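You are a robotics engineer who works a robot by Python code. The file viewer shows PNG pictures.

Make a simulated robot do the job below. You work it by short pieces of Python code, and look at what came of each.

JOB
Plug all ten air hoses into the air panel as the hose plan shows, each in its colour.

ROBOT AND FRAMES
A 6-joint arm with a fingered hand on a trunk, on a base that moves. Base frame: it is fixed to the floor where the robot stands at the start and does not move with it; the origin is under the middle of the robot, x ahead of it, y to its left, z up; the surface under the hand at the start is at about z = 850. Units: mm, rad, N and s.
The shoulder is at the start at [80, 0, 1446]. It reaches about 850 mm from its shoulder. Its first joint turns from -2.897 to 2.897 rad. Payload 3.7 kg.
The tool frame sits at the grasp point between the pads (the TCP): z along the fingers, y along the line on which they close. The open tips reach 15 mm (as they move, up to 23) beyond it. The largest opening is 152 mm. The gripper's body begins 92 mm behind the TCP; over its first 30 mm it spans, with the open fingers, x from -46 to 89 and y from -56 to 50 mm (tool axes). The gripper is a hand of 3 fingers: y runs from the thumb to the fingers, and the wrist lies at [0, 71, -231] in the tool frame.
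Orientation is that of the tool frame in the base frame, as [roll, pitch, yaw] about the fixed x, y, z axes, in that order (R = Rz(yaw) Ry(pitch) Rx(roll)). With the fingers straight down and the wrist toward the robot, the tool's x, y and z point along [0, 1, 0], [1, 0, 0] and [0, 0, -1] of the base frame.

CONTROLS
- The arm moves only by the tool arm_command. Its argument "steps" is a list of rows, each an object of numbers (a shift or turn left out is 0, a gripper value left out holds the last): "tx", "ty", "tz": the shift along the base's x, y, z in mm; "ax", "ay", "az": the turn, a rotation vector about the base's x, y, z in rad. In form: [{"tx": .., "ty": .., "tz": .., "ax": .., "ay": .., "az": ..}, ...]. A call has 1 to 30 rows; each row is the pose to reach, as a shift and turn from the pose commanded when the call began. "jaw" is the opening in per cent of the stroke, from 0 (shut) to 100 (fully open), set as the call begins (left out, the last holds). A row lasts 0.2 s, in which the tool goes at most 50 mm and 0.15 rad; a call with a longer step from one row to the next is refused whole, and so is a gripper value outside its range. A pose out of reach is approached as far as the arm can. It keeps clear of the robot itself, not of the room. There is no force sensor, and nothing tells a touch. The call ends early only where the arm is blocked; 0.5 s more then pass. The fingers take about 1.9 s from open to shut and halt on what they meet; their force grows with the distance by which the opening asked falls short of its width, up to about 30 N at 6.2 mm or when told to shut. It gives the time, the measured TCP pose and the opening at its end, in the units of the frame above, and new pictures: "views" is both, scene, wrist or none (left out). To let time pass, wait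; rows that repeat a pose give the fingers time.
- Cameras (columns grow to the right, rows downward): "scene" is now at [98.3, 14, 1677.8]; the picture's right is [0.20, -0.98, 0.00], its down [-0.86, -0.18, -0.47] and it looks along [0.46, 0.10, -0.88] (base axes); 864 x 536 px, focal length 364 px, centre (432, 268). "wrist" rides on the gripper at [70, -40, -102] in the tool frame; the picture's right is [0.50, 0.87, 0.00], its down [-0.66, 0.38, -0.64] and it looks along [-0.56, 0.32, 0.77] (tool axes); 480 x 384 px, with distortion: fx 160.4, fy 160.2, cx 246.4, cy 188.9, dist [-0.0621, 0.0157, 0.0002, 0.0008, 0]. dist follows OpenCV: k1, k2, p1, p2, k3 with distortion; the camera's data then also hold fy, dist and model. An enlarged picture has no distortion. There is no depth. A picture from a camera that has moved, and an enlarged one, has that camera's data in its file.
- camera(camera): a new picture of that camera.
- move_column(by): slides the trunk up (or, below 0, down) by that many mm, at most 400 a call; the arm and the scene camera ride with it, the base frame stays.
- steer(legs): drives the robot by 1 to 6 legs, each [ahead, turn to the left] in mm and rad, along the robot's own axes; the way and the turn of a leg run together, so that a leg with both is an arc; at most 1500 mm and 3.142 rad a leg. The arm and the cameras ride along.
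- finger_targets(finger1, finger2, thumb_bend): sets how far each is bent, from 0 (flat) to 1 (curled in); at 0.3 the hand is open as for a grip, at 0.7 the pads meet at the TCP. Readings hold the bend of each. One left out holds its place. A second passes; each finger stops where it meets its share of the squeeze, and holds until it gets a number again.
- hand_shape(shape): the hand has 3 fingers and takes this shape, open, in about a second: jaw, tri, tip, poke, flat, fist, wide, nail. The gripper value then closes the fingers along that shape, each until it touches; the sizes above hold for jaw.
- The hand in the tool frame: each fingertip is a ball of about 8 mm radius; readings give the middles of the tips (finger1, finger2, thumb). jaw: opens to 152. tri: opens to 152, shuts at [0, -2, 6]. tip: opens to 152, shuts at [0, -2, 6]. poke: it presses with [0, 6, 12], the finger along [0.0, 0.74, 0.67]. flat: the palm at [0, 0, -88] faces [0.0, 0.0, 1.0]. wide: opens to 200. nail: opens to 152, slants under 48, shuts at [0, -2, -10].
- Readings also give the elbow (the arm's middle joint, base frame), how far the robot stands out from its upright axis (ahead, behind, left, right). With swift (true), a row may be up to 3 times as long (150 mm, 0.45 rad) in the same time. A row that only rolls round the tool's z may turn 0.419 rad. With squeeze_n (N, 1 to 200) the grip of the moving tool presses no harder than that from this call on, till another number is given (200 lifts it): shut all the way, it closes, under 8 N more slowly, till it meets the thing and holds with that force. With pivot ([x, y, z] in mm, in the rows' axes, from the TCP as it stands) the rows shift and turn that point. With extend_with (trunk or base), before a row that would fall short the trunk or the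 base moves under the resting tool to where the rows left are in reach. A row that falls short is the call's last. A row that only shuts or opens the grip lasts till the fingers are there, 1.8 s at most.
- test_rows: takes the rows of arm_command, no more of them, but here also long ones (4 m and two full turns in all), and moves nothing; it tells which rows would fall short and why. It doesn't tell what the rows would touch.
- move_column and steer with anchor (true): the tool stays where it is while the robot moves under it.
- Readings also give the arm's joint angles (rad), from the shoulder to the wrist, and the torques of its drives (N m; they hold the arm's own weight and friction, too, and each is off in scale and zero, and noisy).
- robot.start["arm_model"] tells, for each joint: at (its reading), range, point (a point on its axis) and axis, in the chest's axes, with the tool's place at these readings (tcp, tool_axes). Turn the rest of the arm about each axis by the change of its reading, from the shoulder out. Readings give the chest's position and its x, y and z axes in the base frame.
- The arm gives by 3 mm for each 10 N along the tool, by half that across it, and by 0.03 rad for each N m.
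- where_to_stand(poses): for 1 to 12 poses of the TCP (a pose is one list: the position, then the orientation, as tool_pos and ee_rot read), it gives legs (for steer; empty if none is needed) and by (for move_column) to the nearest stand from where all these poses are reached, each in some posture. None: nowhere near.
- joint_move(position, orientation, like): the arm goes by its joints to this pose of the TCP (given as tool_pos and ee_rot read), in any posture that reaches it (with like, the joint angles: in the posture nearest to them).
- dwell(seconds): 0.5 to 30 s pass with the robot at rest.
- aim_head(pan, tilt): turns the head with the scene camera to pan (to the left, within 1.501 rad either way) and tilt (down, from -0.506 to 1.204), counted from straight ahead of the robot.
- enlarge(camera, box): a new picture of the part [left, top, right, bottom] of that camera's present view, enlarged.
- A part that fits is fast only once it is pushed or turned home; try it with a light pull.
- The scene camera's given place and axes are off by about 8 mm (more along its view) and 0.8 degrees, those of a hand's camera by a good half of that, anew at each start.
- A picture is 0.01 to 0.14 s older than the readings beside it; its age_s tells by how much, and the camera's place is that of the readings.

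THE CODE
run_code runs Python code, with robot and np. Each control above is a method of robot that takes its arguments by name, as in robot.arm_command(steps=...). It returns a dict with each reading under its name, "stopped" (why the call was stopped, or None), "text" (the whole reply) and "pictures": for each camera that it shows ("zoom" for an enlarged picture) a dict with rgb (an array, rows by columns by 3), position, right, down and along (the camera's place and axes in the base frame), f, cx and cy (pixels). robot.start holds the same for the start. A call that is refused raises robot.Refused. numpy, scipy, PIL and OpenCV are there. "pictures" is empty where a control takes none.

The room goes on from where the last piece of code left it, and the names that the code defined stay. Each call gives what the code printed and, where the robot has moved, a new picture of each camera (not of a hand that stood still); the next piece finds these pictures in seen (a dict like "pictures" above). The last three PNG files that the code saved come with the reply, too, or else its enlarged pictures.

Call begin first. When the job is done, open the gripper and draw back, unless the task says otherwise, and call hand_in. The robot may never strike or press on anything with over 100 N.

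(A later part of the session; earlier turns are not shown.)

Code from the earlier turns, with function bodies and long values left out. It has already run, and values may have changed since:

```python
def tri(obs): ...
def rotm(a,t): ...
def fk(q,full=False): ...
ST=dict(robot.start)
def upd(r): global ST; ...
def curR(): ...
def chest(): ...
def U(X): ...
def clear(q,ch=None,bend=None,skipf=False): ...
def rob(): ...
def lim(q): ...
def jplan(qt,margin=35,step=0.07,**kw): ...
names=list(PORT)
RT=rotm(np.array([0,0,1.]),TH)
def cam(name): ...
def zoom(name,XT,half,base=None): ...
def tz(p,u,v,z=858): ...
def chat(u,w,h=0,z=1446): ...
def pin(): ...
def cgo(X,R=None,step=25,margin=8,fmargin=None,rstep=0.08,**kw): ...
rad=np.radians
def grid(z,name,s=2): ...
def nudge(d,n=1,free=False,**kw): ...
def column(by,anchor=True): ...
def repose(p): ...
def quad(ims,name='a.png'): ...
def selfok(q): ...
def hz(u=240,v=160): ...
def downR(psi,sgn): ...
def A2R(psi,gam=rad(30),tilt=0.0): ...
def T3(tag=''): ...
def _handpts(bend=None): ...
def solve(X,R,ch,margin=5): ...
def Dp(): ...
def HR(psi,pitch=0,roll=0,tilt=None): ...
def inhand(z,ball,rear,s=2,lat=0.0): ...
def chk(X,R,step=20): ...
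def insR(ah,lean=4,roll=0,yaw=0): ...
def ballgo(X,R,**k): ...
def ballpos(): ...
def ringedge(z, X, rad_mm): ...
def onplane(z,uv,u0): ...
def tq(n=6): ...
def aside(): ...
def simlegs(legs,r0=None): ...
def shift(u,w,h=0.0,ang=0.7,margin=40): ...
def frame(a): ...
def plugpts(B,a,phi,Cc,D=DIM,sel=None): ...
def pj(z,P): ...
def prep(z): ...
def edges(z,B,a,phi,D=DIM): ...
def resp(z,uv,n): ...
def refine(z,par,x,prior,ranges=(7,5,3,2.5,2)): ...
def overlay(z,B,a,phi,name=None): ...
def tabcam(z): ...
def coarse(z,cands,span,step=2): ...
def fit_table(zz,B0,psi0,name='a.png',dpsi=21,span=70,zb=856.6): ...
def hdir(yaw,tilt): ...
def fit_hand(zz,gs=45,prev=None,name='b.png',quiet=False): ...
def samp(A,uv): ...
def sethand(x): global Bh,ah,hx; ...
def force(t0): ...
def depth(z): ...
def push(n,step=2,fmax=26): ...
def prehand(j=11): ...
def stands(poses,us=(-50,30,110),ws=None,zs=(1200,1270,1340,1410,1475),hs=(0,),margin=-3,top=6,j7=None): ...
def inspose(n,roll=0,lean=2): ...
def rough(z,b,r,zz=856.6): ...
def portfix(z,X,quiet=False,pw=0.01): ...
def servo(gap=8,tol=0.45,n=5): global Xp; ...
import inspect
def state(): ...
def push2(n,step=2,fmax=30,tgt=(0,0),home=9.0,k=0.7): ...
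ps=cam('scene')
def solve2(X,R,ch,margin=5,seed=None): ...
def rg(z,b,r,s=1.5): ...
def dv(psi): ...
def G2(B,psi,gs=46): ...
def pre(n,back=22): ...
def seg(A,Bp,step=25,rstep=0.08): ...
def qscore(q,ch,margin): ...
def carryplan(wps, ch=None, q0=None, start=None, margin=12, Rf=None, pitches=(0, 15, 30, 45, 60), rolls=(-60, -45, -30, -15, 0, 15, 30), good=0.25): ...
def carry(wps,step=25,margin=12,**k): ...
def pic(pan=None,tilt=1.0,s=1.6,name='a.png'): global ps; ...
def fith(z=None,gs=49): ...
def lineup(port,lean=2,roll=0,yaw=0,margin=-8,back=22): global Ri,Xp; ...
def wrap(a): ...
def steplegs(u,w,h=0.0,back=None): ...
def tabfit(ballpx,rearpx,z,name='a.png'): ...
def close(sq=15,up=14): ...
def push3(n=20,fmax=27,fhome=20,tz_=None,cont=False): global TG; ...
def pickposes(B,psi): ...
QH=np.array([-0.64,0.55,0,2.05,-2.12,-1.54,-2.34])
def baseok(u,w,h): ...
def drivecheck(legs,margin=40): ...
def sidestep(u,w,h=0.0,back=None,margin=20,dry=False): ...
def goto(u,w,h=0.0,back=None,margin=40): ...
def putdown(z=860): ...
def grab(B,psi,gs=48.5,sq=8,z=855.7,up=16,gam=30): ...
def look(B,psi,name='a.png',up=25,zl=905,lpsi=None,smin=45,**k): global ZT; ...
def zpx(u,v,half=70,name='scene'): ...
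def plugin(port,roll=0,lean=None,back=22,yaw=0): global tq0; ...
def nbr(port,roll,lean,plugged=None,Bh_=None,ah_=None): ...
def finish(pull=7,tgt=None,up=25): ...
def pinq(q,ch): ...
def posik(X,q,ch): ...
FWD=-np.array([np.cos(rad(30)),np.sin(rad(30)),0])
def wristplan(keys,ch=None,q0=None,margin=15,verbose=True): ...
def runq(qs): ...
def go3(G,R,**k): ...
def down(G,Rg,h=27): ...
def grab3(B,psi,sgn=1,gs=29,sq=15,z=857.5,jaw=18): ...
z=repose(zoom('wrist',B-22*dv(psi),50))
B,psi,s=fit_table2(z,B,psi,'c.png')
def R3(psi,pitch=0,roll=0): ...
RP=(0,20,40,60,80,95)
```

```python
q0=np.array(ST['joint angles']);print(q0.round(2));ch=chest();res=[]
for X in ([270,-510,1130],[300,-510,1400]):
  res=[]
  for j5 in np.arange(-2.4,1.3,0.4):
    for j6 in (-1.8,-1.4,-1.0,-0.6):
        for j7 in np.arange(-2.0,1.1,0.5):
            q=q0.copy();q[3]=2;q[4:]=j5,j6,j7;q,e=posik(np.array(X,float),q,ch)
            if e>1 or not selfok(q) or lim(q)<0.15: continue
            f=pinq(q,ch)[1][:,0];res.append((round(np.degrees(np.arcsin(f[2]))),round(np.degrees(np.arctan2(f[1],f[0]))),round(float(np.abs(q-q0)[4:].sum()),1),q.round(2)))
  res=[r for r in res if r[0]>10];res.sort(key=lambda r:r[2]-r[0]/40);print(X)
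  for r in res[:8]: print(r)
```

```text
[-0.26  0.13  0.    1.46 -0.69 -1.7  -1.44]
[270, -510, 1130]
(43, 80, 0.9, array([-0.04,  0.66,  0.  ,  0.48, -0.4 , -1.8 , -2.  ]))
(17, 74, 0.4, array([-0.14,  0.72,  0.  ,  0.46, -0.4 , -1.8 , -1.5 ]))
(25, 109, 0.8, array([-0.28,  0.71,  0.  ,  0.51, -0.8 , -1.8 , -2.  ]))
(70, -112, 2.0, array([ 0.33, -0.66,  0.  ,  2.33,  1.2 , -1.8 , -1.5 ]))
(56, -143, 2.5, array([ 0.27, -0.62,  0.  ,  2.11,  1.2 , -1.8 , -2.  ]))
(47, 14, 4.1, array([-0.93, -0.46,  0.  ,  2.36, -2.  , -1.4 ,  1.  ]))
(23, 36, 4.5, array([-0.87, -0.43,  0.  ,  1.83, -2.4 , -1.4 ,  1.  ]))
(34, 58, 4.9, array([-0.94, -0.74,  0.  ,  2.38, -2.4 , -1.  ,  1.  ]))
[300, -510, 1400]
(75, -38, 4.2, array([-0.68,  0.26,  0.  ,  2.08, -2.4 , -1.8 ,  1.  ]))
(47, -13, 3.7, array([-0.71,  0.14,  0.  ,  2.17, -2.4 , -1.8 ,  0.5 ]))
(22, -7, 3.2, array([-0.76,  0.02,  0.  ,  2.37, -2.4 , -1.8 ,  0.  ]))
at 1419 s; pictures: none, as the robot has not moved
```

```python
for back in (0,100):
  ch2=chat(rob()[0]-back,rob()[1],0,1476)
  for X in ([280,-510,1050],[300,-510,1200],[300,-510,1350]):
    print(back,X)
    for pitch in (-20,0,20):
        o=[]
        for roll in (0,20,40,60,80,100):
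            b=solve2(X,R3(180,pitch,roll),ch2,5,seed=np.array([-0.4,0.3,0,1.8,-0.7-roll/70,-1.6,-1.4]));o.append('%5.2f'%b[0] if b else '  -  ')
        print(pitch,o)
```

```text
0 [280, -510, 1050]
-20 ['  -  ', '  -  ', '-0.18', '-0.01', '  -  ', '  -  ']
0 ['  -  ', '  -  ', '  -  ', ' 0.04', '  -  ', '  -  ']
20 ['  -  ', '  -  ', '  -  ', '  -  ', '  -  ', '  -  ']
0 [300, -510, 1200]
-20 ['  -  ', '  -  ', '  -  ', '  -  ', ' 0.00', '  -  ']
0 ['  -  ', '  -  ', '  -  ', '  -  ', '  -  ', '  -  ']
20 ['  -  ', '  -  ', '  -  ', '  -  ', '  -  ', '  -  ']
0 [300, -510, 1350]
-20 ['  -  ', '  -  ', '  -  ', '  -  ', '  -  ', '  -  ']
0 ['  -  ', '  -  ', '  -  ', '  -  ', '  -  ', '  -  ']
20 ['  -  ', '  -  ', '  -  ', '  -  ', '  -  ', '  -  ']
100 [280, -510, 1050]
-20 ['  -  ', '-0.02', ' 0.13', '  -  ', '  -  ', '  -  ']
0 ['  -  ', ' 0.03', ' 0.30', '  -  ', '  -  ', '  -  ']
20 ['  -  ', ' 0.13', '  -  ', '  -  ', '  -  ', '  -  ']
100 [300, -510, 1200]
-20 ['  -  ', '  -  ', '  -  ', ' 0.21', '  -  ', '  -  ']
0 ['  -  ', '  -  ', '  -  ', '  -  ', '  -  ', '  -  ']
20 ['  -  ', '  -  ', '  -  ', ' 0.02', '  -  ', '  -  ']
100 [300, -510, 1350]
-20 ['  -  ', '  -  ', '  -  ', '  -  ', '  -  ', '  -  ']
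0 ['  -  ', '  -  ', '  -  ', '  -  ', '  -  ', '  -  ']
20 ['  -  ', '  -  ', '  -  ', '  -  ', '  -  ', '  -  ']
at 1419 s; pictures: none, as the robot has not moved
```

```python
FA=FWD.copy();FWD=np.array([1.,0,0])
for keys in ([([260,-508,980],(-0.9,-1.75,-1.4)),([290,-510,1130],(-1.4,-1.7,-1.0)),([300,-510,1270],(-2.0,-1.7,-0.2)),([300,-510,1410],(-2.35,-1.75,0.7))],
             [([260,-508,980],(-0.8,-1.8,-1.8)),([290,-510,1130],(-1.0,-1.8,-2.2)),([300,-510,1270],(-1.5,-1.8,-2.6)),([300,-510,1400],(-1.9,-1.7,-2.8))]):
    try: qs=wristplan(keys)
    except AssertionError as e: print(e)
    print()
```

```text
[ 260. -508.  980.] [-0.49  0.29  0.    0.93 -0.9  -1.75 -1.4 ] plug psi 110 elev -11 toolz [-0.3 -0.3 -0.9] m 0.26
[ 290. -510. 1130.] [-0.8   0.59  0.    0.32 -1.4  -1.7  -1.  ] plug psi 153 elev -47 toolz [ 0.1 -0.9 -0.5] m 0.26
('pos', array([ 300., -510., 1270.]), np.float64(0.5454545454545454), np.float64(25.78550868574621), array([-0.88,  0.58,  0.  ,  0.08, -1.73, -1.7 , -0.56]))

[ 260. -508.  980.] [-0.33  0.27  0.    1.02 -0.8  -1.8  -1.8 ] plug psi 107 elev 14 toolz [-0.4  0.1 -0.9] m 0.21
[ 290. -510. 1130.] [-0.36  0.68  0.    0.62 -1.   -1.8  -2.2 ] plug psi 125 elev 24 toolz [-0.5  0.1 -0.8] m 0.21
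[ 300. -510. 1270.] [-0.57  0.98  0.    0.37 -1.5  -1.8  -2.6 ] plug psi 155 elev 25 toolz [-0.5 -0.3 -0.8] m 0.21
[ 300. -510. 1400.] [-0.73  1.26  0.    0.08 -1.9  -1.7  -2.8 ] plug psi 176 elev 24 toolz [-0.3 -0.7 -0.6] m 0.05
at 1419 s; pictures: none, as the robot has not moved
```

```python
print(pinq(q0,chest()),pin());print(RT.T@curR())
```

```text
(array([ 358.923, -538.808,  957.846]), array([[-0.005,  1.   ,  0.   ],
       [ 1.   ,  0.005,  0.   ],
       [ 0.   ,  0.   , -1.   ]])) (array([ 244.64 , -506.89 ,  882.643]), array([[-0.997, -0.081, -0.001],
       [-0.081,  0.997,  0.001],
       [ 0.   ,  0.001, -1.   ]]))
[[-0.997 -0.078 -0.002]
 [-0.078  0.997  0.002]
 [ 0.002  0.003 -1.   ]]
at 1419 s; pictures: none, as the robot has not moved
```

```python
Q0AT=np.array(robot.start['arm_model']['at']);exec(inspect.getsource(fk).replace('q0[i]','Q0AT[i]'))
qc=np.array(ST['joint angles']);print(pinq(qc,chest())[0],pin()[0])
import types,dis
used={}
for n_,f_ in list(globals().items()):
    if isinstance(f_,types.FunctionType) and f_.__globals__ is globals():
        def names(co):
            o={i.argval for i in dis.get_instructions(co) if i.opname=='LOAD_GLOBAL'}
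            for c_ in co.co_consts:
                if isinstance(c_,types.CodeType): o|=names(c_)
            return o
        for g in names(f_.__code__):
            if g in globals() and not callable(globals()[g]) and not isinstance(globals()[g],types.ModuleType): used.setdefault(g,[]).append(n_)
print({k:v[:3] for k,v in used.items()})
for keys in ([([260,-508,980],(-0.9,-1.75,-1.4)),([290,-510,1130],(-1.4,-1.7,-1.0)),([300,-510,1270],(-2.0,-1.7,-0.2)),([300,-510,1410],(-2.35,-1.75,0.7))],
             [([260,-508,980],(-0.9,-1.75,-1.5)),([290,-510,1130],(-1.4,-1.7,-1.5)),([300,-510,1270],(-1.9,-1.7,-1.5)),([300,-510,1400],(-2.2,-1.7,-1.5))]):
    try: qs=wristplan(keys)
    except AssertionError as e: print(e)
    print()
```

```text
[ 243.763 -505.324  883.968] [ 244.64  -506.89   882.643]
{'Q0AT': ['fk'], 'AX': ['fk'], 'TCP0': ['fk'], 'TA0': ['fk'], 'PT': ['fk'], 'JI': ['fk', 'ikc', 'lim'], 'ST': ['upd', 'curR', 'curP'], 'robot': ['jrun', 'zoomat', 'drive'], 'HI': ['ikc', 'lim', 'plan'], 'LO': ['ikc', 'lim', 'plan'], 'RT': ['W', 'U', 'ikall'], 'SIGN': ['signd'], '_hp': ['handpts'], 'OBS': ['clear'], 'TH': ['rob', 'chat'], 'CAMP': ['campose'], 'CAMR': ['campose'], 'rng': ['plan'], 'CORR': ['fixc', 'bundle'], 'PORT': ['assoc', 'bundle', 'lineup'], 'ZV': ['graspR', 'setpinch'], 'SV': ['graspR', 'setpinch'], 'FV': ['graspR'], 'CMD': ['toolT', 'runposes', 'sync'], 'PINCH': ['reach', 'pin', 'cpath'], 'CP': ['repose', 'intool'], 'CR': ['repose', 'intool'], 'SEEDS': ['solve', 'solve2'], 'LEGS': ['stands', 'baseok'], 'TP': ['HR'], 'LPL': ['inhand'], 'Bh': ['ballgo', 'ballpos', 'force'], 'RR': ['portfix', 'depth'], 'DIM': ['edges', 'par', 'fit_table'], 'keys': ['par'], 'Ri': ['lineup'], 'ah': ['lineup', 'push3', 'plugin'], 'Xp': ['lineup', 'push', 'depth'], 'tq0': ['push',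 'finish', 'state'], 'TG': ['finish', 'push3'], 'hx': ['state', 'fith'], 'ps': ['pic'], 'PLUGGED': ['nbr'], 'FWD': ['wristplan'], 'C3': ['go3', 'grab3']}
[ 260. -508.  980.] [-0.37 -0.01  0.    1.89 -0.9  -1.75 -1.4 ] plug psi -173 elev -19 toolz [ 0.3 -0.1 -0.9] m 0.26
[ 290. -510. 1130.] [-0.59 -0.08  0.    2.11 -1.4  -1.7  -1.  ] plug psi -167 elev -56 toolz [ 0.8 -0.3 -0.5] m 0.26
[ 300. -510. 1270.] [-0.58  0.03  0.    1.83 -2.   -1.7  -0.2 ] plug psi -45 elev -67 toolz [ 0.8 -0.4  0.4] m 0.31
[ 300. -510. 1410.] [-0.33  0.38  0.    1.5  -2.35 -1.75  0.7 ] plug psi -21 elev -14 toolz [ 0.2 -0.3  0.9] m 0.26

[ 260. -508.  980.] [-0.37  0.01  0.    1.87 -0.9  -1.75 -1.5 ] plug psi -170 elev -15 toolz [ 0.3 -0.1 -1. ] m 0.26
[ 290. -510. 1130.] [-0.57  0.02  0.    2.12 -1.4  -1.7  -1.5 ] plug psi -157 elev -35 toolz [ 0.7 -0.3 -0.7] m 0.26
[ 300. -510. 1270.] [-0.65  0.21  0.    2.07 -1.9  -1.7  -1.5 ] plug psi -151 elev -47 toolz [ 0.7 -0.6 -0.3] m 0.31
[ 300. -510. 1400.] [-0.63  0.51  0.    1.98 -2.2  -1.7  -1.5 ] plug psi -151 elev -60 toolz [ 0.6 -0.8 -0.1] m 0.31
at 1419 s; pictures: none, as the robot has not moved
```

```python
for keys in ([([260,-508,980],(-0.8,-1.8,-1.8)),([290,-510,1130],(-1.2,-1.85,-2.2)),([300,-510,1260],(-1.6,-1.85,-2.5)),([300,-510,1370],(-1.9,-1.85,-2.8))],
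             [([260,-508,980],(-0.9,-1.85,-1.6)),([290,-510,1130],(-1.4,-1.9,-1.8)),([300,-510,1260],(-1.7,-1.9,-2.0)),([300,-510,1370],(-1.9,-1.9,-2.2))]):
    try: qs=wristplan(keys)
    except AssertionError as e: print(e)
    print()
```

```text
[ 260. -508.  980.] [-0.29  0.11  0.    1.81 -0.8  -1.8  -1.8 ] plug psi -163 elev -2 toolz [ 0.1 -0.1 -1. ] m 0.21
[ 290. -510. 1130.] [-0.44  0.25  0.    2.07 -1.2  -1.85 -2.2 ] plug psi -154 elev -4 toolz [ 0.2 -0.3 -0.9] m 0.16
[ 300. -510. 1260.] [-0.53  0.51  0.    2.04 -1.6  -1.85 -2.5 ] plug psi -160 elev -2 toolz [ 0.2 -0.6 -0.8] m 0.16
[ 300. -510. 1370.] [-0.52  0.83  0.    1.75 -1.9  -1.85 -2.8 ] plug psi -173 elev 11 toolz [-0.  -0.7 -0.7] m 0.16

[ 260. -508.  980.] [-0.35  0.1   0.    1.79 -0.9  -1.85 -1.6 ] plug psi -171 elev -7 toolz [ 0.1 -0.1 -1. ] m 0.16
[ 290. -510. 1130.] [-0.52  0.21  0.    2.01 -1.4  -1.9  -1.8 ] plug psi -167 elev -19 toolz [ 0.4 -0.4 -0.8] m 0.11
[ 300. -510. 1260.] [-0.57  0.43  0.    2.12 -1.7  -1.9  -2.  ] plug psi -171 elev -30 toolz [ 0.5 -0.5 -0.7] m 0.11
[ 300. -510. 1370.] [-0.56  0.73  0.    2.1  -1.9  -1.9  -2.2 ] plug psi 180 elev -36 toolz [ 0.5 -0.6 -0.7] m 0.11
at 1419 s; pictures: none, as the robot has not moved
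```

```python
keys=[([260,-508,980],(-0.8,-1.8,-1.8)),([290,-510,1130],(-1.2,-1.85,-2.2)),([300,-510,1260],(-1.6,-1.85,-2.5)),([300,-510,1375],(-1.9,-1.8,-2.75))]
qs=wristplan(keys,verbose=False);n=len(qs);ims=[]
for a,b_ in ((0,n//3),(n//3,2*n//3),(2*n//3,n)):
    runq(qs[a:b_]);T3(Dp());ims.append(cam('wrist')['rgb'])
    if Dp()<20: break
quad(ims);FWD=FA
```

```text
25.9 1421.3 14.3 [0.75, 0.74, 0.57] [[9.1, 4.6, -12.4], [-10.1, 5.9, -11.5], [0.4, -17.8, -10.4]]
25.9 1423.5 14.1 [0.75, 0.74, 0.57] [[9.1, 4.6, -12.4], [-10.1, 5.9, -11.5], [0.4, -17.8, -10.4]]
26.4 1425.7 13.8 [0.75, 0.74, 0.57] [[9.1, 4.6, -12.4], [-8.9, 6.7, -11.8], [0.0, -18.0, -9.1]]
at 1426 s; pictures: scene, wrist, a.png
```

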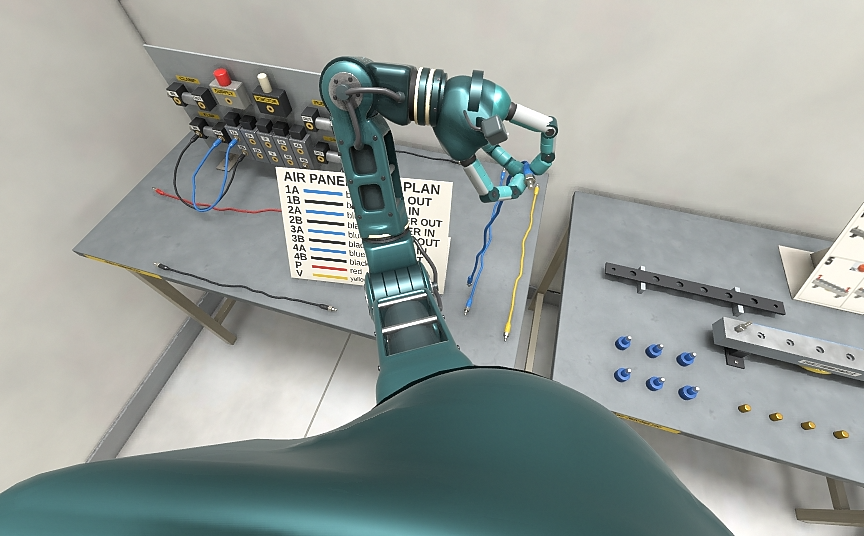

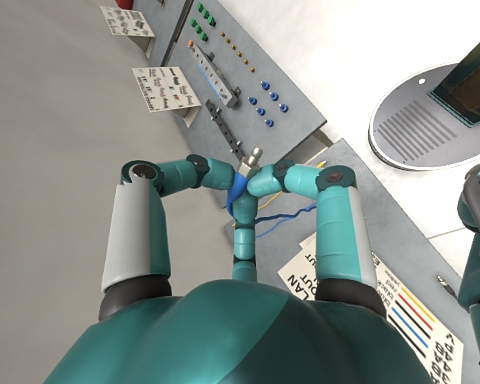

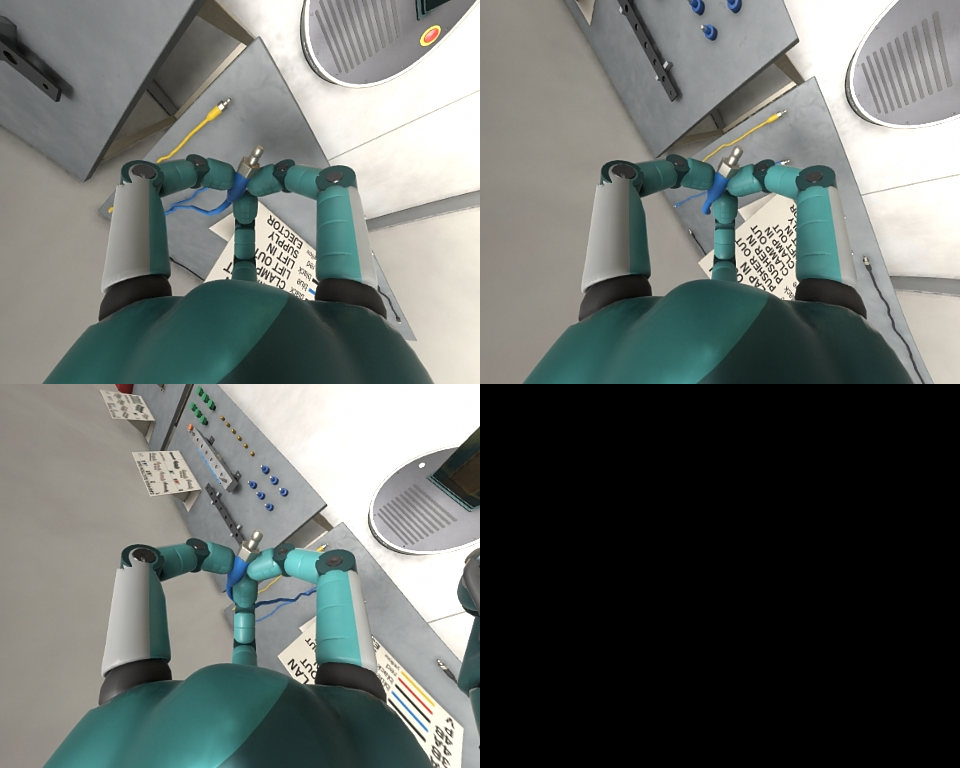

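```python
goto(-300,rob()[1],0.0,back=True);goto(-300,425,0.0,back=True);T3(Dp());pic(-0.1,1.0,name=None)
X,R=pin();print(X.round(),np.round(ST['joint angles'],2))
ch=chat(-200,425,0,chest()[0][2]);FWD=np.array([1.,0,0])
try: qs=wristplan([([250,150,1375],(-1.9,-1.8,-2.7)),([280,250,1270],(-1.6,-1.8,-2.3)),([300,420,1130],(-1.2,-1.8,-1.6)),([300,560,960],(-0.7,-1.8,-1.0)),([300,605,880],(-0.55,-1.7,-0.8))],ch)
except AssertionError as e: print(e)
FWD=FA
for ps_ in (130,145,160): print(ps_,solve(np.array([300,605,860.]),downR(rad(ps_),1),ch))
```

```text
rob [-305.   -525.23    0.  ]
rob [-294.26  423.38    0.  ]
26.2 1444.1 13.7 [0.75, 0.74, 0.57] [[9.1, 4.6, -12.4], [-8.9, 6.7, -11.8], [-0.5, -18.1, -10.1]]
[ 183.  434. 1375.] [-0.54  0.81  0.    1.83 -1.9  -1.8  -2.75]
[ 250.  150. 1375.] [ 0.2   0.95  0.    1.27 -1.9  -1.8  -2.7 ] plug psi 144 elev 24 toolz [-0.7 -0.5 -0.5] m 0.21
[ 280.  250. 1270.] [-0.07  0.57  0.    1.92 -1.6  -1.8  -2.3 ] plug psi 173 elev -10 toolz [ 0.1 -0.7 -0.7] m 0.21
[ 300.  420. 1130.] [-0.4   0.19  0.    2.07 -1.2  -1.8  -1.6 ] plug psi -171 elev -32 toolz [ 0.5 -0.3 -0.8] m 0.21
[300. 560. 960.] [-0.52  0.26  0.    1.52 -0.7  -1.8  -1.  ] plug psi 174 elev -22 toolz [ 0.4  0.1 -0.9] m 0.21
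[300. 605. 880.] [-0.56  0.55  0.    0.81 -0.55 -1.7  -0.8 ] plug psi 171 elev -8 toolz [ 0.1  0.  -1. ] m 0.23
130 None
145 None
160 None
at 1445 s; pictures: scene, wrist
```

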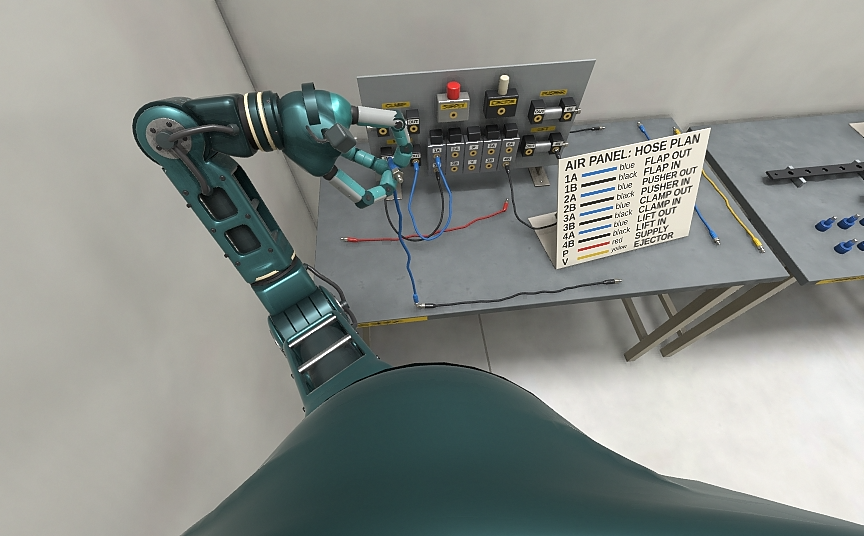

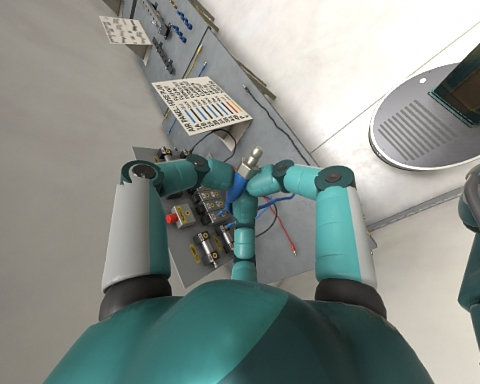

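```python
res=[]
for j5 in np.arange(-0.8,0.5,0.2):
  for j6 in (-1.9,-1.8,-1.7,-1.6):
    for j7 in np.arange(-0.8,0.5,0.2):
        q,e=posik(np.array([290,595,868.]),np.array([-0.5,0.5,0,0.8,j5,j6,j7]),ch);R=pinq(q,ch)[1]
        if e<1 and lim(q)>0.08: res.append((round(np.degrees(np.arccos(-R[2,2]))),round(np.degrees(np.arctan2(R[1,0],R[0,0]))),q.round(2)))
for lo,hi in ((90,115),(115,135),(135,155)):
    r=sorted([r for r in res if lo<=r[1]<hi],key=lambda r:r[0])[:2];print(r)
```

```text
[(24, 96, array([-0.48,  0.49,  0.  ,  0.89, -0.  , -1.7 ,  0.4 ])), (24, 97, array([-0.34,  0.4 ,  0.  ,  1.03,  0.2 , -1.7 ,  0.2 ]))]
[(24, 130, array([-0.47,  0.39,  0.  ,  1.04, -0.2 , -1.7 , -0.2 ])), (26, 121, array([-0.51,  0.4 ,  0.  ,  1.02, -0.2 , -1.7 , -0.  ]))]
[(18, 147, array([-0.4 ,  0.5 ,  0.  ,  0.87, -0.2 , -1.7 , -0.6 ])), (19, 147, array([-0.53,  0.45,  0.  ,  0.92, -0.4 , -1.7 , -0.4 ]))]
at 1445 s; pictures: none, as the robot has not moved
```

```python
FWD=np.array([1.,0,0])
runq(wristplan([([130,200,1385],(-1.9,-1.8,-2.7))]));goto(-200,rob()[1],0)
runq(wristplan([([215,150,1385],(-1.9,-1.8,-2.7))]));FWD=FA;upd(robot.dwell(seconds=2));pic(-0.4,1.0,name=None);w=repose(cam('wrist'));T3(Dp())
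```

```text
[ 130.  200. 1385.] [ 0.08  0.85  0.    1.76 -1.9  -1.8  -2.7 ] plug psi 153 elev 3 toolz [-0.4 -0.6 -0.7] m 0.21
rob [-202.29  422.25   -0.01]
[ 215.  150. 1385.] [ 0.21  0.89  0.    1.59 -1.9  -1.8  -2.7 ] plug psi 145 elev 10 toolz [-0.5 -0.6 -0.6] m 0.21
26.2 1457.6 14.0 [0.75, 0.74, 0.57] [[9.2, 4.6, -13.0], [-8.9, 6.7, -11.8], [-0.5, -18.1, -10.1]]
at 1458 s; pictures: scene, wrist
```

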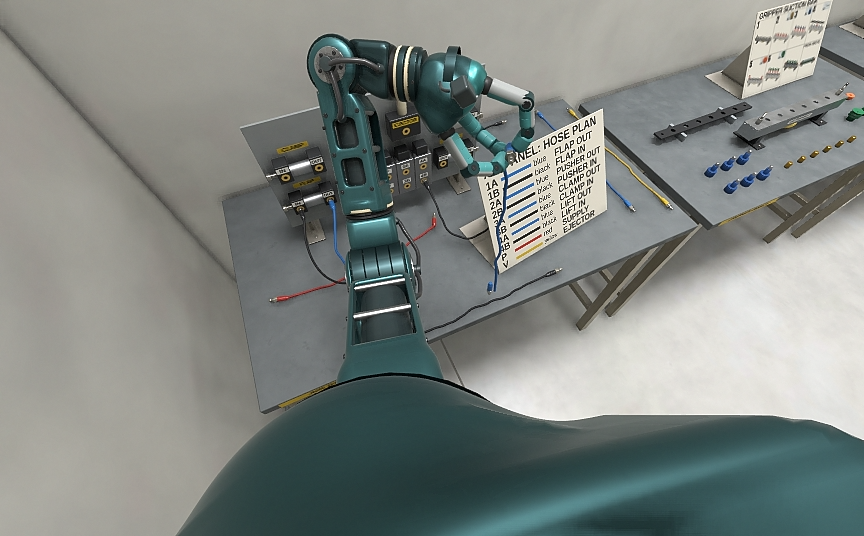

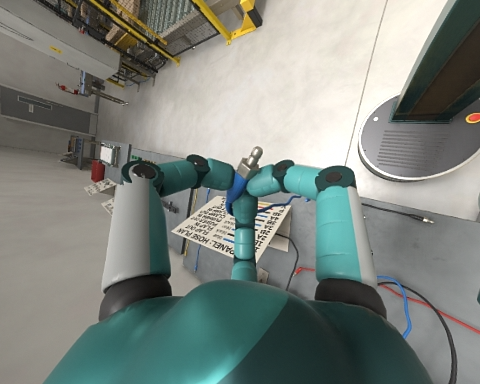

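```python
Xt,e=tri([(ps,490,291),(w,306,199)]);Xt=U(Xt);print(Xt.round(),e,tz(ps,490,291,895).round())
T0=tz(ps,490,291,895);X0=pin()[0]+np.r_[np.array([300,95])-T0[:2],0];print(X0.round());FWD=np.array([1.,0,0])
keys=[(X0+[0,0,-15],(-1.9,-1.8,-2.65)),(X0+[5,35,-55],(-1.8,-1.8,-2.55)),([285,300,1240],(-1.45,-1.8,-2.0)),([295,450,1100],(-0.95,-1.8,-1.2)),([295,555,960],(-0.45,-1.8,-0.5)),([290,595,880],(-0.2,-1.7,-0.2)),([290,597,868],(-0.2,-1.7,-0.2))]
qs=wristplan(keys,margin=5);FWD=FA;print(min(clear(q) for q in qs))
runq(qs);T3(Dp());pic(0.1,1.05,name=None)
```

```text
[259.  78. 863.] [2.1, 2.1] [246.  92. 895.]
[ 269.  152. 1385.]
[ 268.788  152.442 1369.897] [ 0.17  0.97  0.    1.16 -1.9  -1.8  -2.65] plug psi 145 elev 26 toolz [-0.7 -0.6 -0.5] m 0.21
[ 273.788  187.442 1329.897] [ 0.08  0.83  0.    1.47 -1.8  -1.8  -2.55] plug psi 157 elev 13 toolz [-0.4 -0.7 -0.6] m 0.21
[ 285.  300. 1240.] [-0.18  0.38  0.    2.17 -1.45 -1.8  -2.  ] plug psi 180 elev -29 toolz [ 0.4 -0.5 -0.7] m 0.21
[ 295.  450. 1100.] [-0.39  0.08  0.    2.14 -0.95 -1.8  -1.2 ] plug psi 171 elev -43 toolz [ 0.7 -0.  -0.7] m 0.21
[295. 555. 960.] [-0.47  0.16  0.    1.66 -0.45 -1.8  -0.5 ] plug psi 141 elev -23 toolz [ 0.6  0.2 -0.8] m 0.21
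[290. 595. 880.] [-0.48  0.33  0.    1.18 -0.2  -1.7  -0.2 ] plug psi 129 elev -9 toolz [ 0.4  0.2 -0.9] m 0.23
[290. 597. 868.] [-0.48  0.41  0.    1.01 -0.2  -1.7  -0.2 ] plug psi 130 elev -8 toolz [ 0.4  0.1 -0.9] m 0.31
(-1.5, 'table', 33)
26.2 1470.4 13.6 [0.75, 0.74, 0.57] [[9.2, 4.6, -13.0], [-8.9, 6.7, -11.8], [-0.5, -18.1, -10.1]]
at 1472 s; pictures: scene, wrist
```

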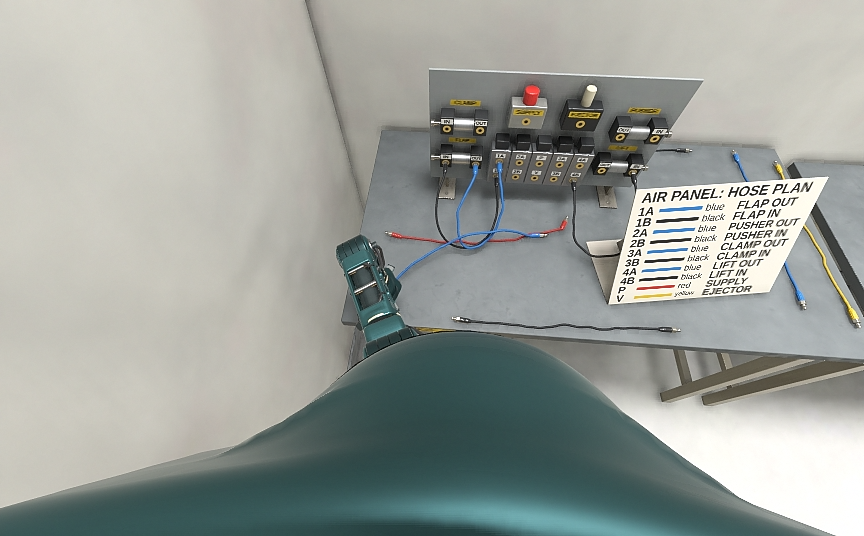

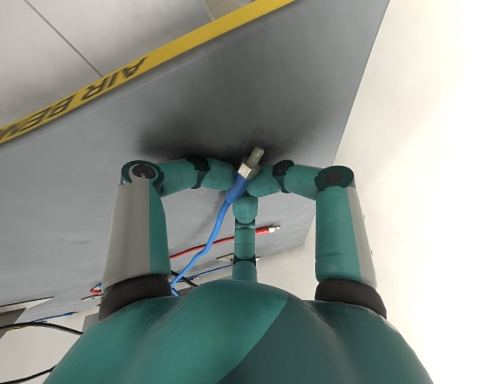

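```python
ch=chest();qc=np.array(ST['joint angles'])
for X in ([290,597,880],[270,520,1000],[260,420,1130],[270,300,1260],[280,180,1360]):
    o=[]
    for pitch in (0,20,40):
      for roll in (-100,-80,-60,-40,-20):
        b=solve2(X,R3(90,pitch,roll),ch,5,seed=np.array([-0.3,0.3,0,1.6,0,-1.5,0.5]))
        if b and b[0]>0.1: o.append((round(b[0],2),pitch,roll,b[1].round(1).tolist()))
    print(X,sorted(o,key=lambda a:-a[0])[:4])
```

```text
[290, 597, 880] [(0.49, 0, -40, [-0.5, 0.2, 0.0, 1.3, 0.0, -1.5, 0.5]), (np.float64(0.44), 20, -40, [-0.3, 0.1, 0.0, 1.4, 0.3, -1.4, 0.3]), (np.float64(0.43), 40, -40, [-0.1, 0.1, 0.0, 1.2, 0.7, -1.3, -0.0]), (np.float64(0.38), 0, -60, [-0.6, 0.1, 0.0, 1.3, -0.2, -1.1, 0.7])]
[270, 520, 1000] [(np.float64(0.19), 0, -60, [-0.4, -0.1, 0.0, 2.0, -0.1, -1.6, 0.4]), (np.float64(0.14), 20, -60, [-0.2, -0.2, 0.0, 2.0, 0.3, -1.4, 0.3]), (0.14, 40, -40, [0.1, 0.0, 0.0, 1.8, 0.7, -1.9, 0.1]), (np.float64(0.12), 40, -60, [0.0, -0.2, 0.0, 1.9, 0.7, -1.4, 0.1])]
[260, 420, 1130] []
[270, 300, 1260] [(0.11, 40, -100, [0.7, -0.1, 0.0, 2.5, 0.9, -1.5, 0.1])]
[280, 180, 1360] [(0.18, 40, -100, [1.0, 0.4, 0.0, 2.3, 1.2, -1.8, 0.3]), (0.16, 0, -100, [0.9, 0.4, 0.0, 2.4, 0.8, -1.8, -0.3]), (0.14, 20, -100, [1.0, 0.4, 0.0, 2.3, 1.0, -1.9, 0.0])]
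at 1472 s; pictures: none, as the robot has not moved
```

```python
zs=zpx(490,240,110);grid(zs,'a.png',1.5)
```

```text
at 1472 s; pictures: a.png
```

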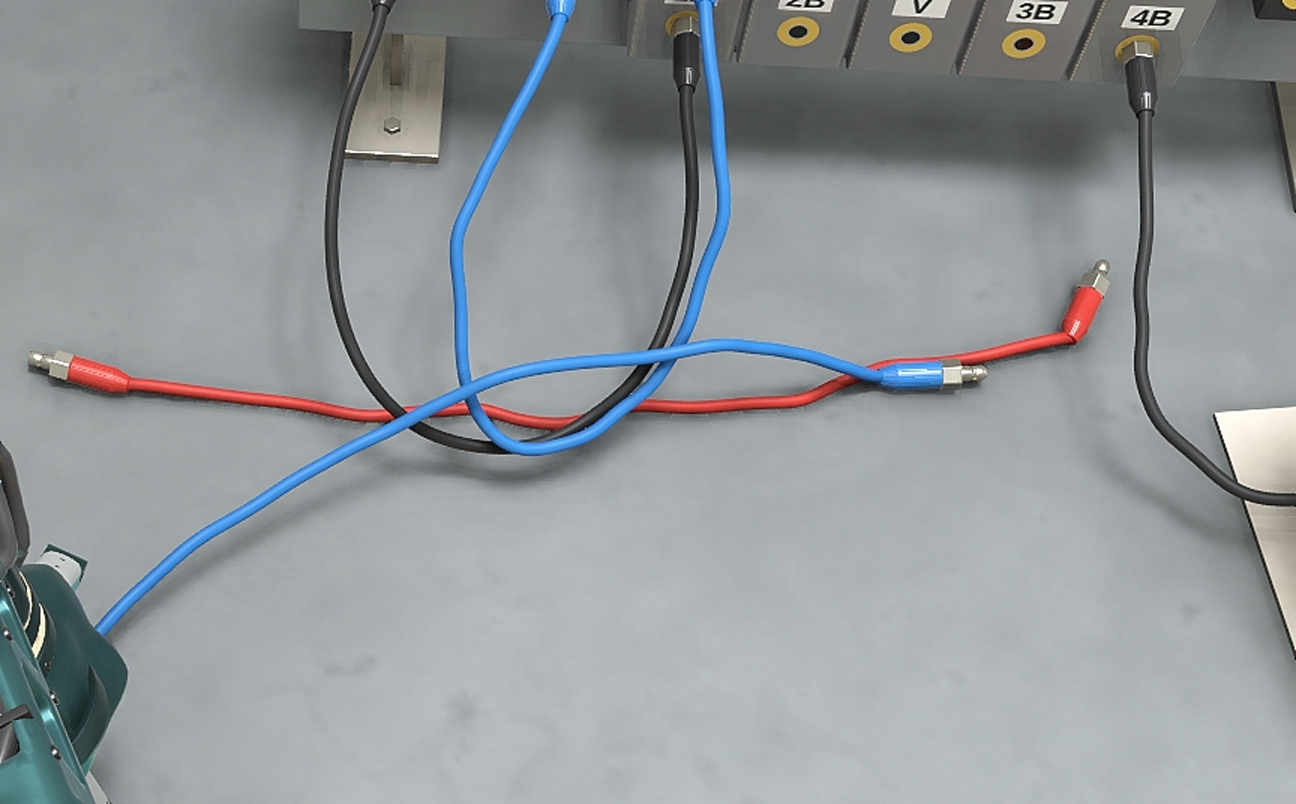

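```python
carry([([290,597,900],90,0,-40)],Rf=R3,margin=5);ims=[zpx(490,260,110)['rgb']]
carry([([270,600,905],65,0,(-40,-50))],Rf=R3,margin=5);ims.append(zpx(490,260,110)['rgb']);quad(ims);T3(Dp())
```

```text
[([290.0, 597.0, 900.0], 90, 0, -40, 0.3)] [-0.51  0.22  0.    1.38  0.   -1.6   0.5 ]
[([270.0, 600.0, 905.0], 65, 0, -40, 0.4)] [-0.61  0.26  0.    1.34  0.   -1.6   1.04]
26.2 1476.2 13.1 [0.75, 0.74, 0.57] [[9.2, 4.6, -13.0], [-8.9, 6.7, -11.8], [-0.5, -18.1, -10.1]]
at 1476 s; pictures: scene, wrist, a.png
```

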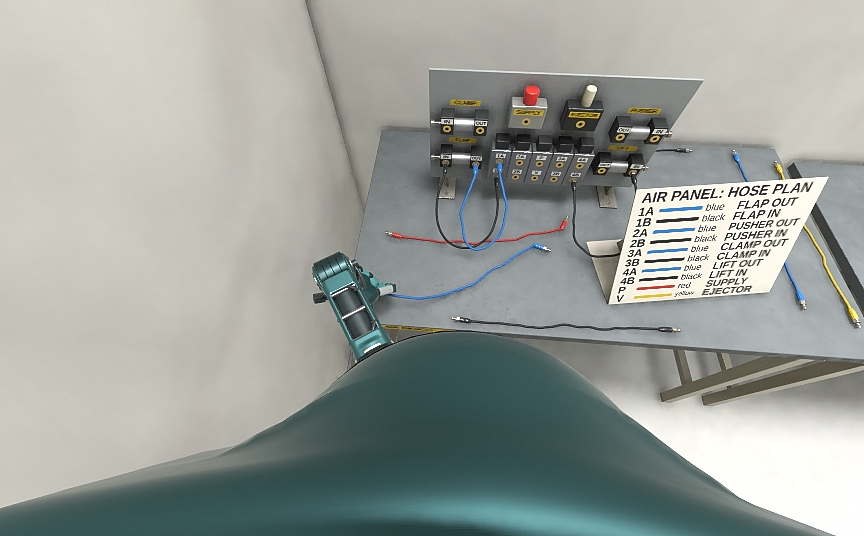

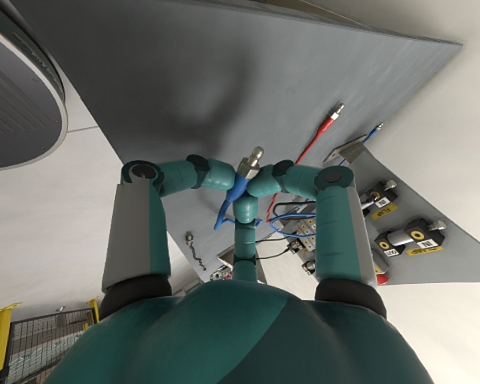

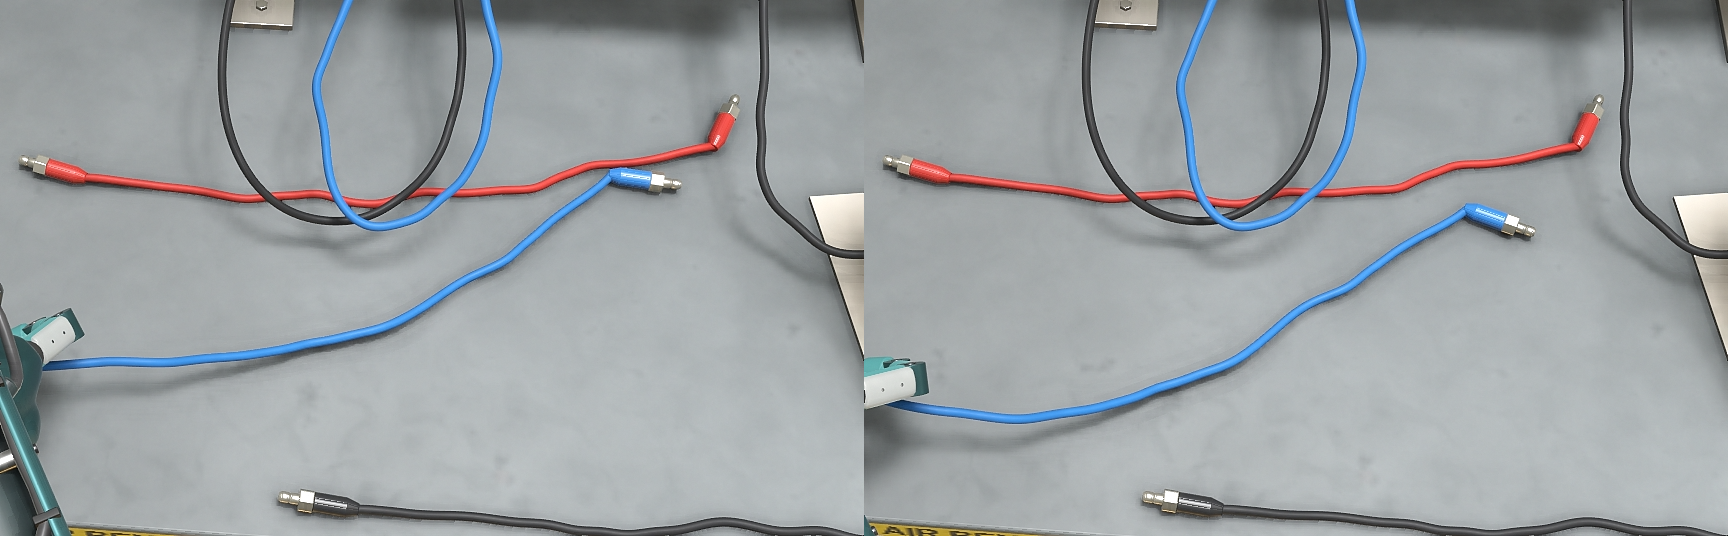

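```python
carry([([275,625,895],90,0,(-40,-30)),([270,648,872],108,0,(-25,-30,-35))],Rf=R3,margin=3,step=10);print(clear(np.array(ST['joint angles'])))
ims=[zpx(490,260,110)['rgb']]
upd(robot.arm_command(steps=[{}]*4,jaw=20));nudge([0,0,30],3);carry([([290,560,990],130,None,None)],Rf=R3);prehand()
zs=zpx(465,270,110);grid(zs,'a.png',1.5)
```

```text
[([275.0, 625.0, 895.0], 90, 0, -30, 0.29), ([270.0, 648.0, 872.0], 108, 0, -25, 0.29)] [-0.55  0.42  0.    1.02  0.06 -1.69  0.23]
(1.9, 'table', 33)
[([290.0, 560.0, 990.0], 130, 0, -60, 0.21)] [-0.15 -0.01  0.    1.86  0.18 -1.54 -0.53]
29.2 1488.5 26.7 [1.0, 0.72, 0.57] [[-17.7, -9.6, -46.5], [-13.7, 8.2, -9.6], [0.2, -17.5, -9.8]]
at 1488 s; pictures: scene, wrist, a.png
```

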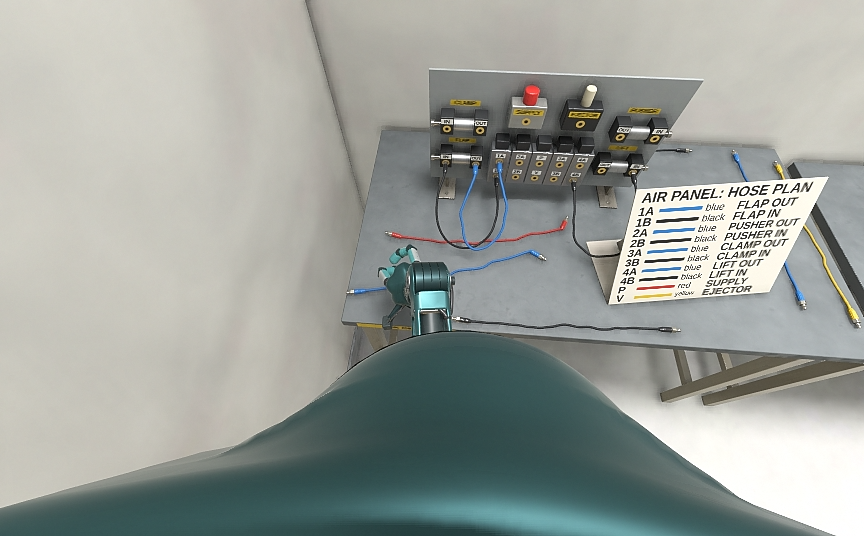

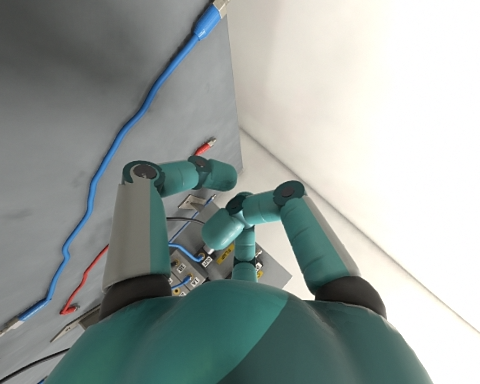

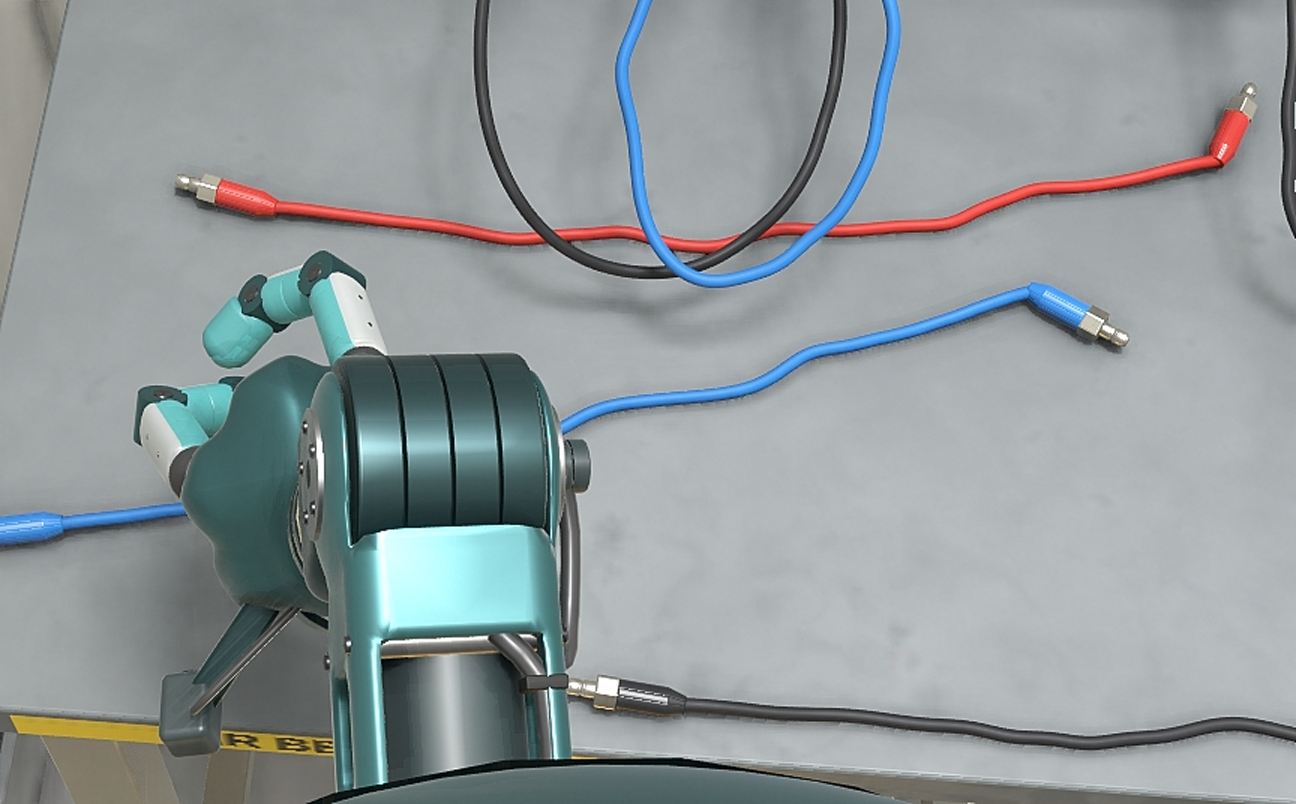

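```python
Bq,pq=rg(zs,(1120,338),(1033,290));Hq,ph=rg(zs,(1033,290),(950,318));Jq=Bq-48*dv(pq)
hp=rad(-97);o=stands([(np.r_[Jq[:2],856],A2R(hp)),(np.r_[Jq[:2]+[20,-40],905],A2R(hp)),inspose('4A')],us=(-100,-60,-20,20),ws=(380,423),zs=(1475,),margin=0)
```

```text
rough [419.8 176.9 856.6] -121.2 44.8
rough [443.  215.3 856.6] -65.1 42.9
at 1488 s; pictures: none, as the robot has not moved
```

```python
for hp_ in (-97,-90):
    print(hp_);o=stands([(np.r_[Jq[:2],856],A2R(rad(hp_))),(np.r_[Jq[:2],885],A2R(rad(hp_)))],us=(-60,-20,20,60,100),ws=(423,),zs=(1475,),margin=0)
o=stands([inspose('4A'),pre('4A')],us=(-20,20,60,100),ws=(423,),zs=(1475,),margin=-3)
for u in (20,60,100): b=solve(*inspose('4A'),chat(u,423,0,1475),-50);print(b)
```

```text
-97
-90
(0.45577275120241945, array([ 0.524,  0.653,  0.   ,  1.068, -0.354, -1.093, -2.546]), -0.5)
(0.3749240264708553, array([ 0.567,  0.53 ,  0.   ,  1.293, -0.311, -1.175, -2.627]), -0.5)
(0.30272905737498323, array([ 0.617,  0.425,  0.   ,  1.474, -0.271, -1.234, -2.699]), -0.5)
at 1488 s; pictures: none, as the robot has not moved
```

```python
for hp_ in (-97,-88):
    print(hp_);o=stands([(np.r_[Jq[:2],856],A2R(rad(hp_))),(np.r_[Jq[:2],885],A2R(rad(hp_))),inspose('4A')],us=(-40,-10,20,50),ws=(270,300,330,360),zs=(1475,),margin=-3)
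```

```text
-97
(0.11, -10, 360, 0, 1475, array([ 0.24,  0.65,  0.  ,  0.45, -0.4 , -1.69, -0.57]))
(0.06, -10, 330, 0, 1475, array([ 0.17,  0.6 ,  0.  ,  0.56, -0.36, -1.76, -0.53]))
(0.03, -10, 300, 0, 1475, array([ 0.11,  0.57,  0.  ,  0.62, -0.33, -1.81, -0.48]))
-88
(0.14, -10, 360, 0, 1475, array([ 0.22,  0.58,  0.  ,  0.59, -0.47, -1.7 , -0.71]))
(0.09, -10, 330, 0, 1475, array([ 0.15,  0.55,  0.  ,  0.67, -0.44, -1.76, -0.67]))
(0.05, -10, 300, 0, 1475, array([ 0.09,  0.52,  0.  ,  0.71, -0.41, -1.8 , -0.62]))
(0.03, 20, 330, 0, 1475, array([ 0.17,  0.4 ,  0.  ,  0.93, -0.46, -1.86, -0.73]))
(0.02, -10, 270, 0, 1475, array([ 0.02,  0.52,  0.  ,  0.72, -0.37, -1.83, -0.56]))
at 1488 s; pictures: none, as the robot has not moved
```

```python
jplan(QH);goto(-12,362,0.0);B,psi=look(Bq,pq,lpsi=rad(-75),up=20,name='c.png');w=repose(cam('wrist'))
```

```text
rob [ -7.57 365.84   0.  ]
cart: ('unreachable', array([ 449.,  294., 1203.]), array([-0.36,  0.43,  0.  ,  1.88, -1.77, -2.01, -1.97]), np.float64(8.315099068850959))
table fit [418.8 175.7 856.6] psi -121.7 pitch 1.5 score 68
at 1509 s; pictures: scene, wrist, c.png
```

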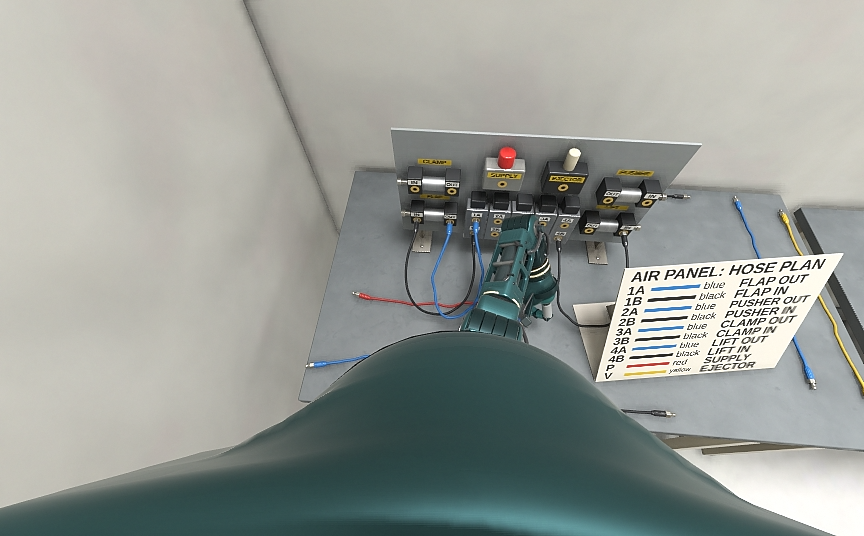

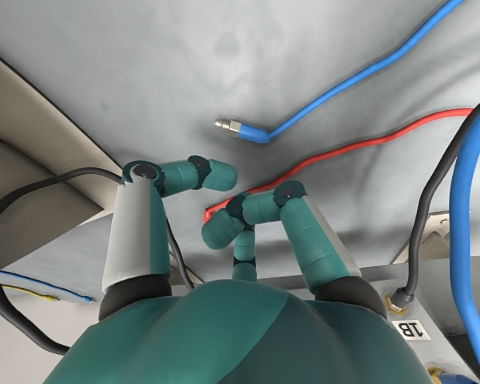

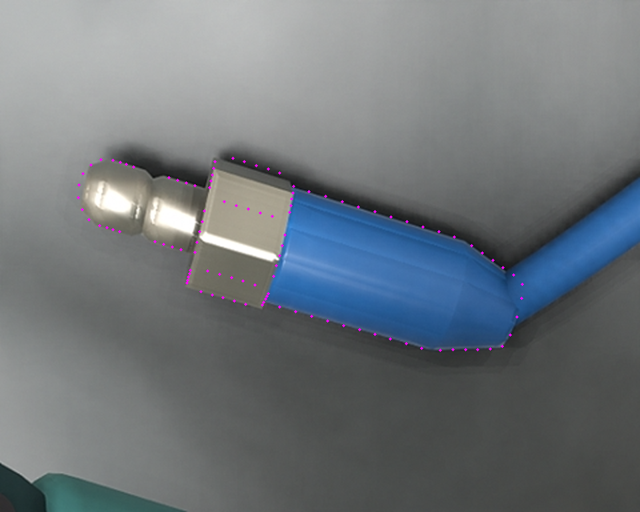

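```python
def grabk(B,psi,hp,gs=48.5,side=0,jaw=14,z=855.7,sq=8):
    prehand(jaw);G=B-47.5*dv(psi)-(gs-47.5)*dv(hp)+side*dv(hp+np.pi/2);G[2]=z
    down(G,A2R(hp));close(sq,16);nudge([0,0,12],2);x,s=fit_hand(hz(218,192),gs=gs);sethand(x);return s
grabk(B,psi,rad(-99),side=-2)
```

```text
32.3 1513.1 27.0 [1.0, 0.71, 0.56] [[-17.9, -11.4, -47.6], [-17.0, 8.9, -9.7], [0.3, -18.4, -9.9]]
23.5 1517.1 5.5 [0.82, 0.72, 0.6] [[-3.0, -2.1, -19.6], [-13.2, 6.3, -9.8], [-0.2, -13.3, -8.6]]
21.8 1521.0 23.8 [0.99, 0.73, 0.94] [[-19.1, -11.8, -44.8], [-11.2, 7.0, -12.3], [0.1, -11.6, -10.8]]
hand fit [-34.9 -34.6   4. ] yaw 47.7 tilt 15.5 gs 46.2 off [0.6 0.6 3.2] score 16
at 1522 s; pictures: scene, wrist, a.png, b.png
```

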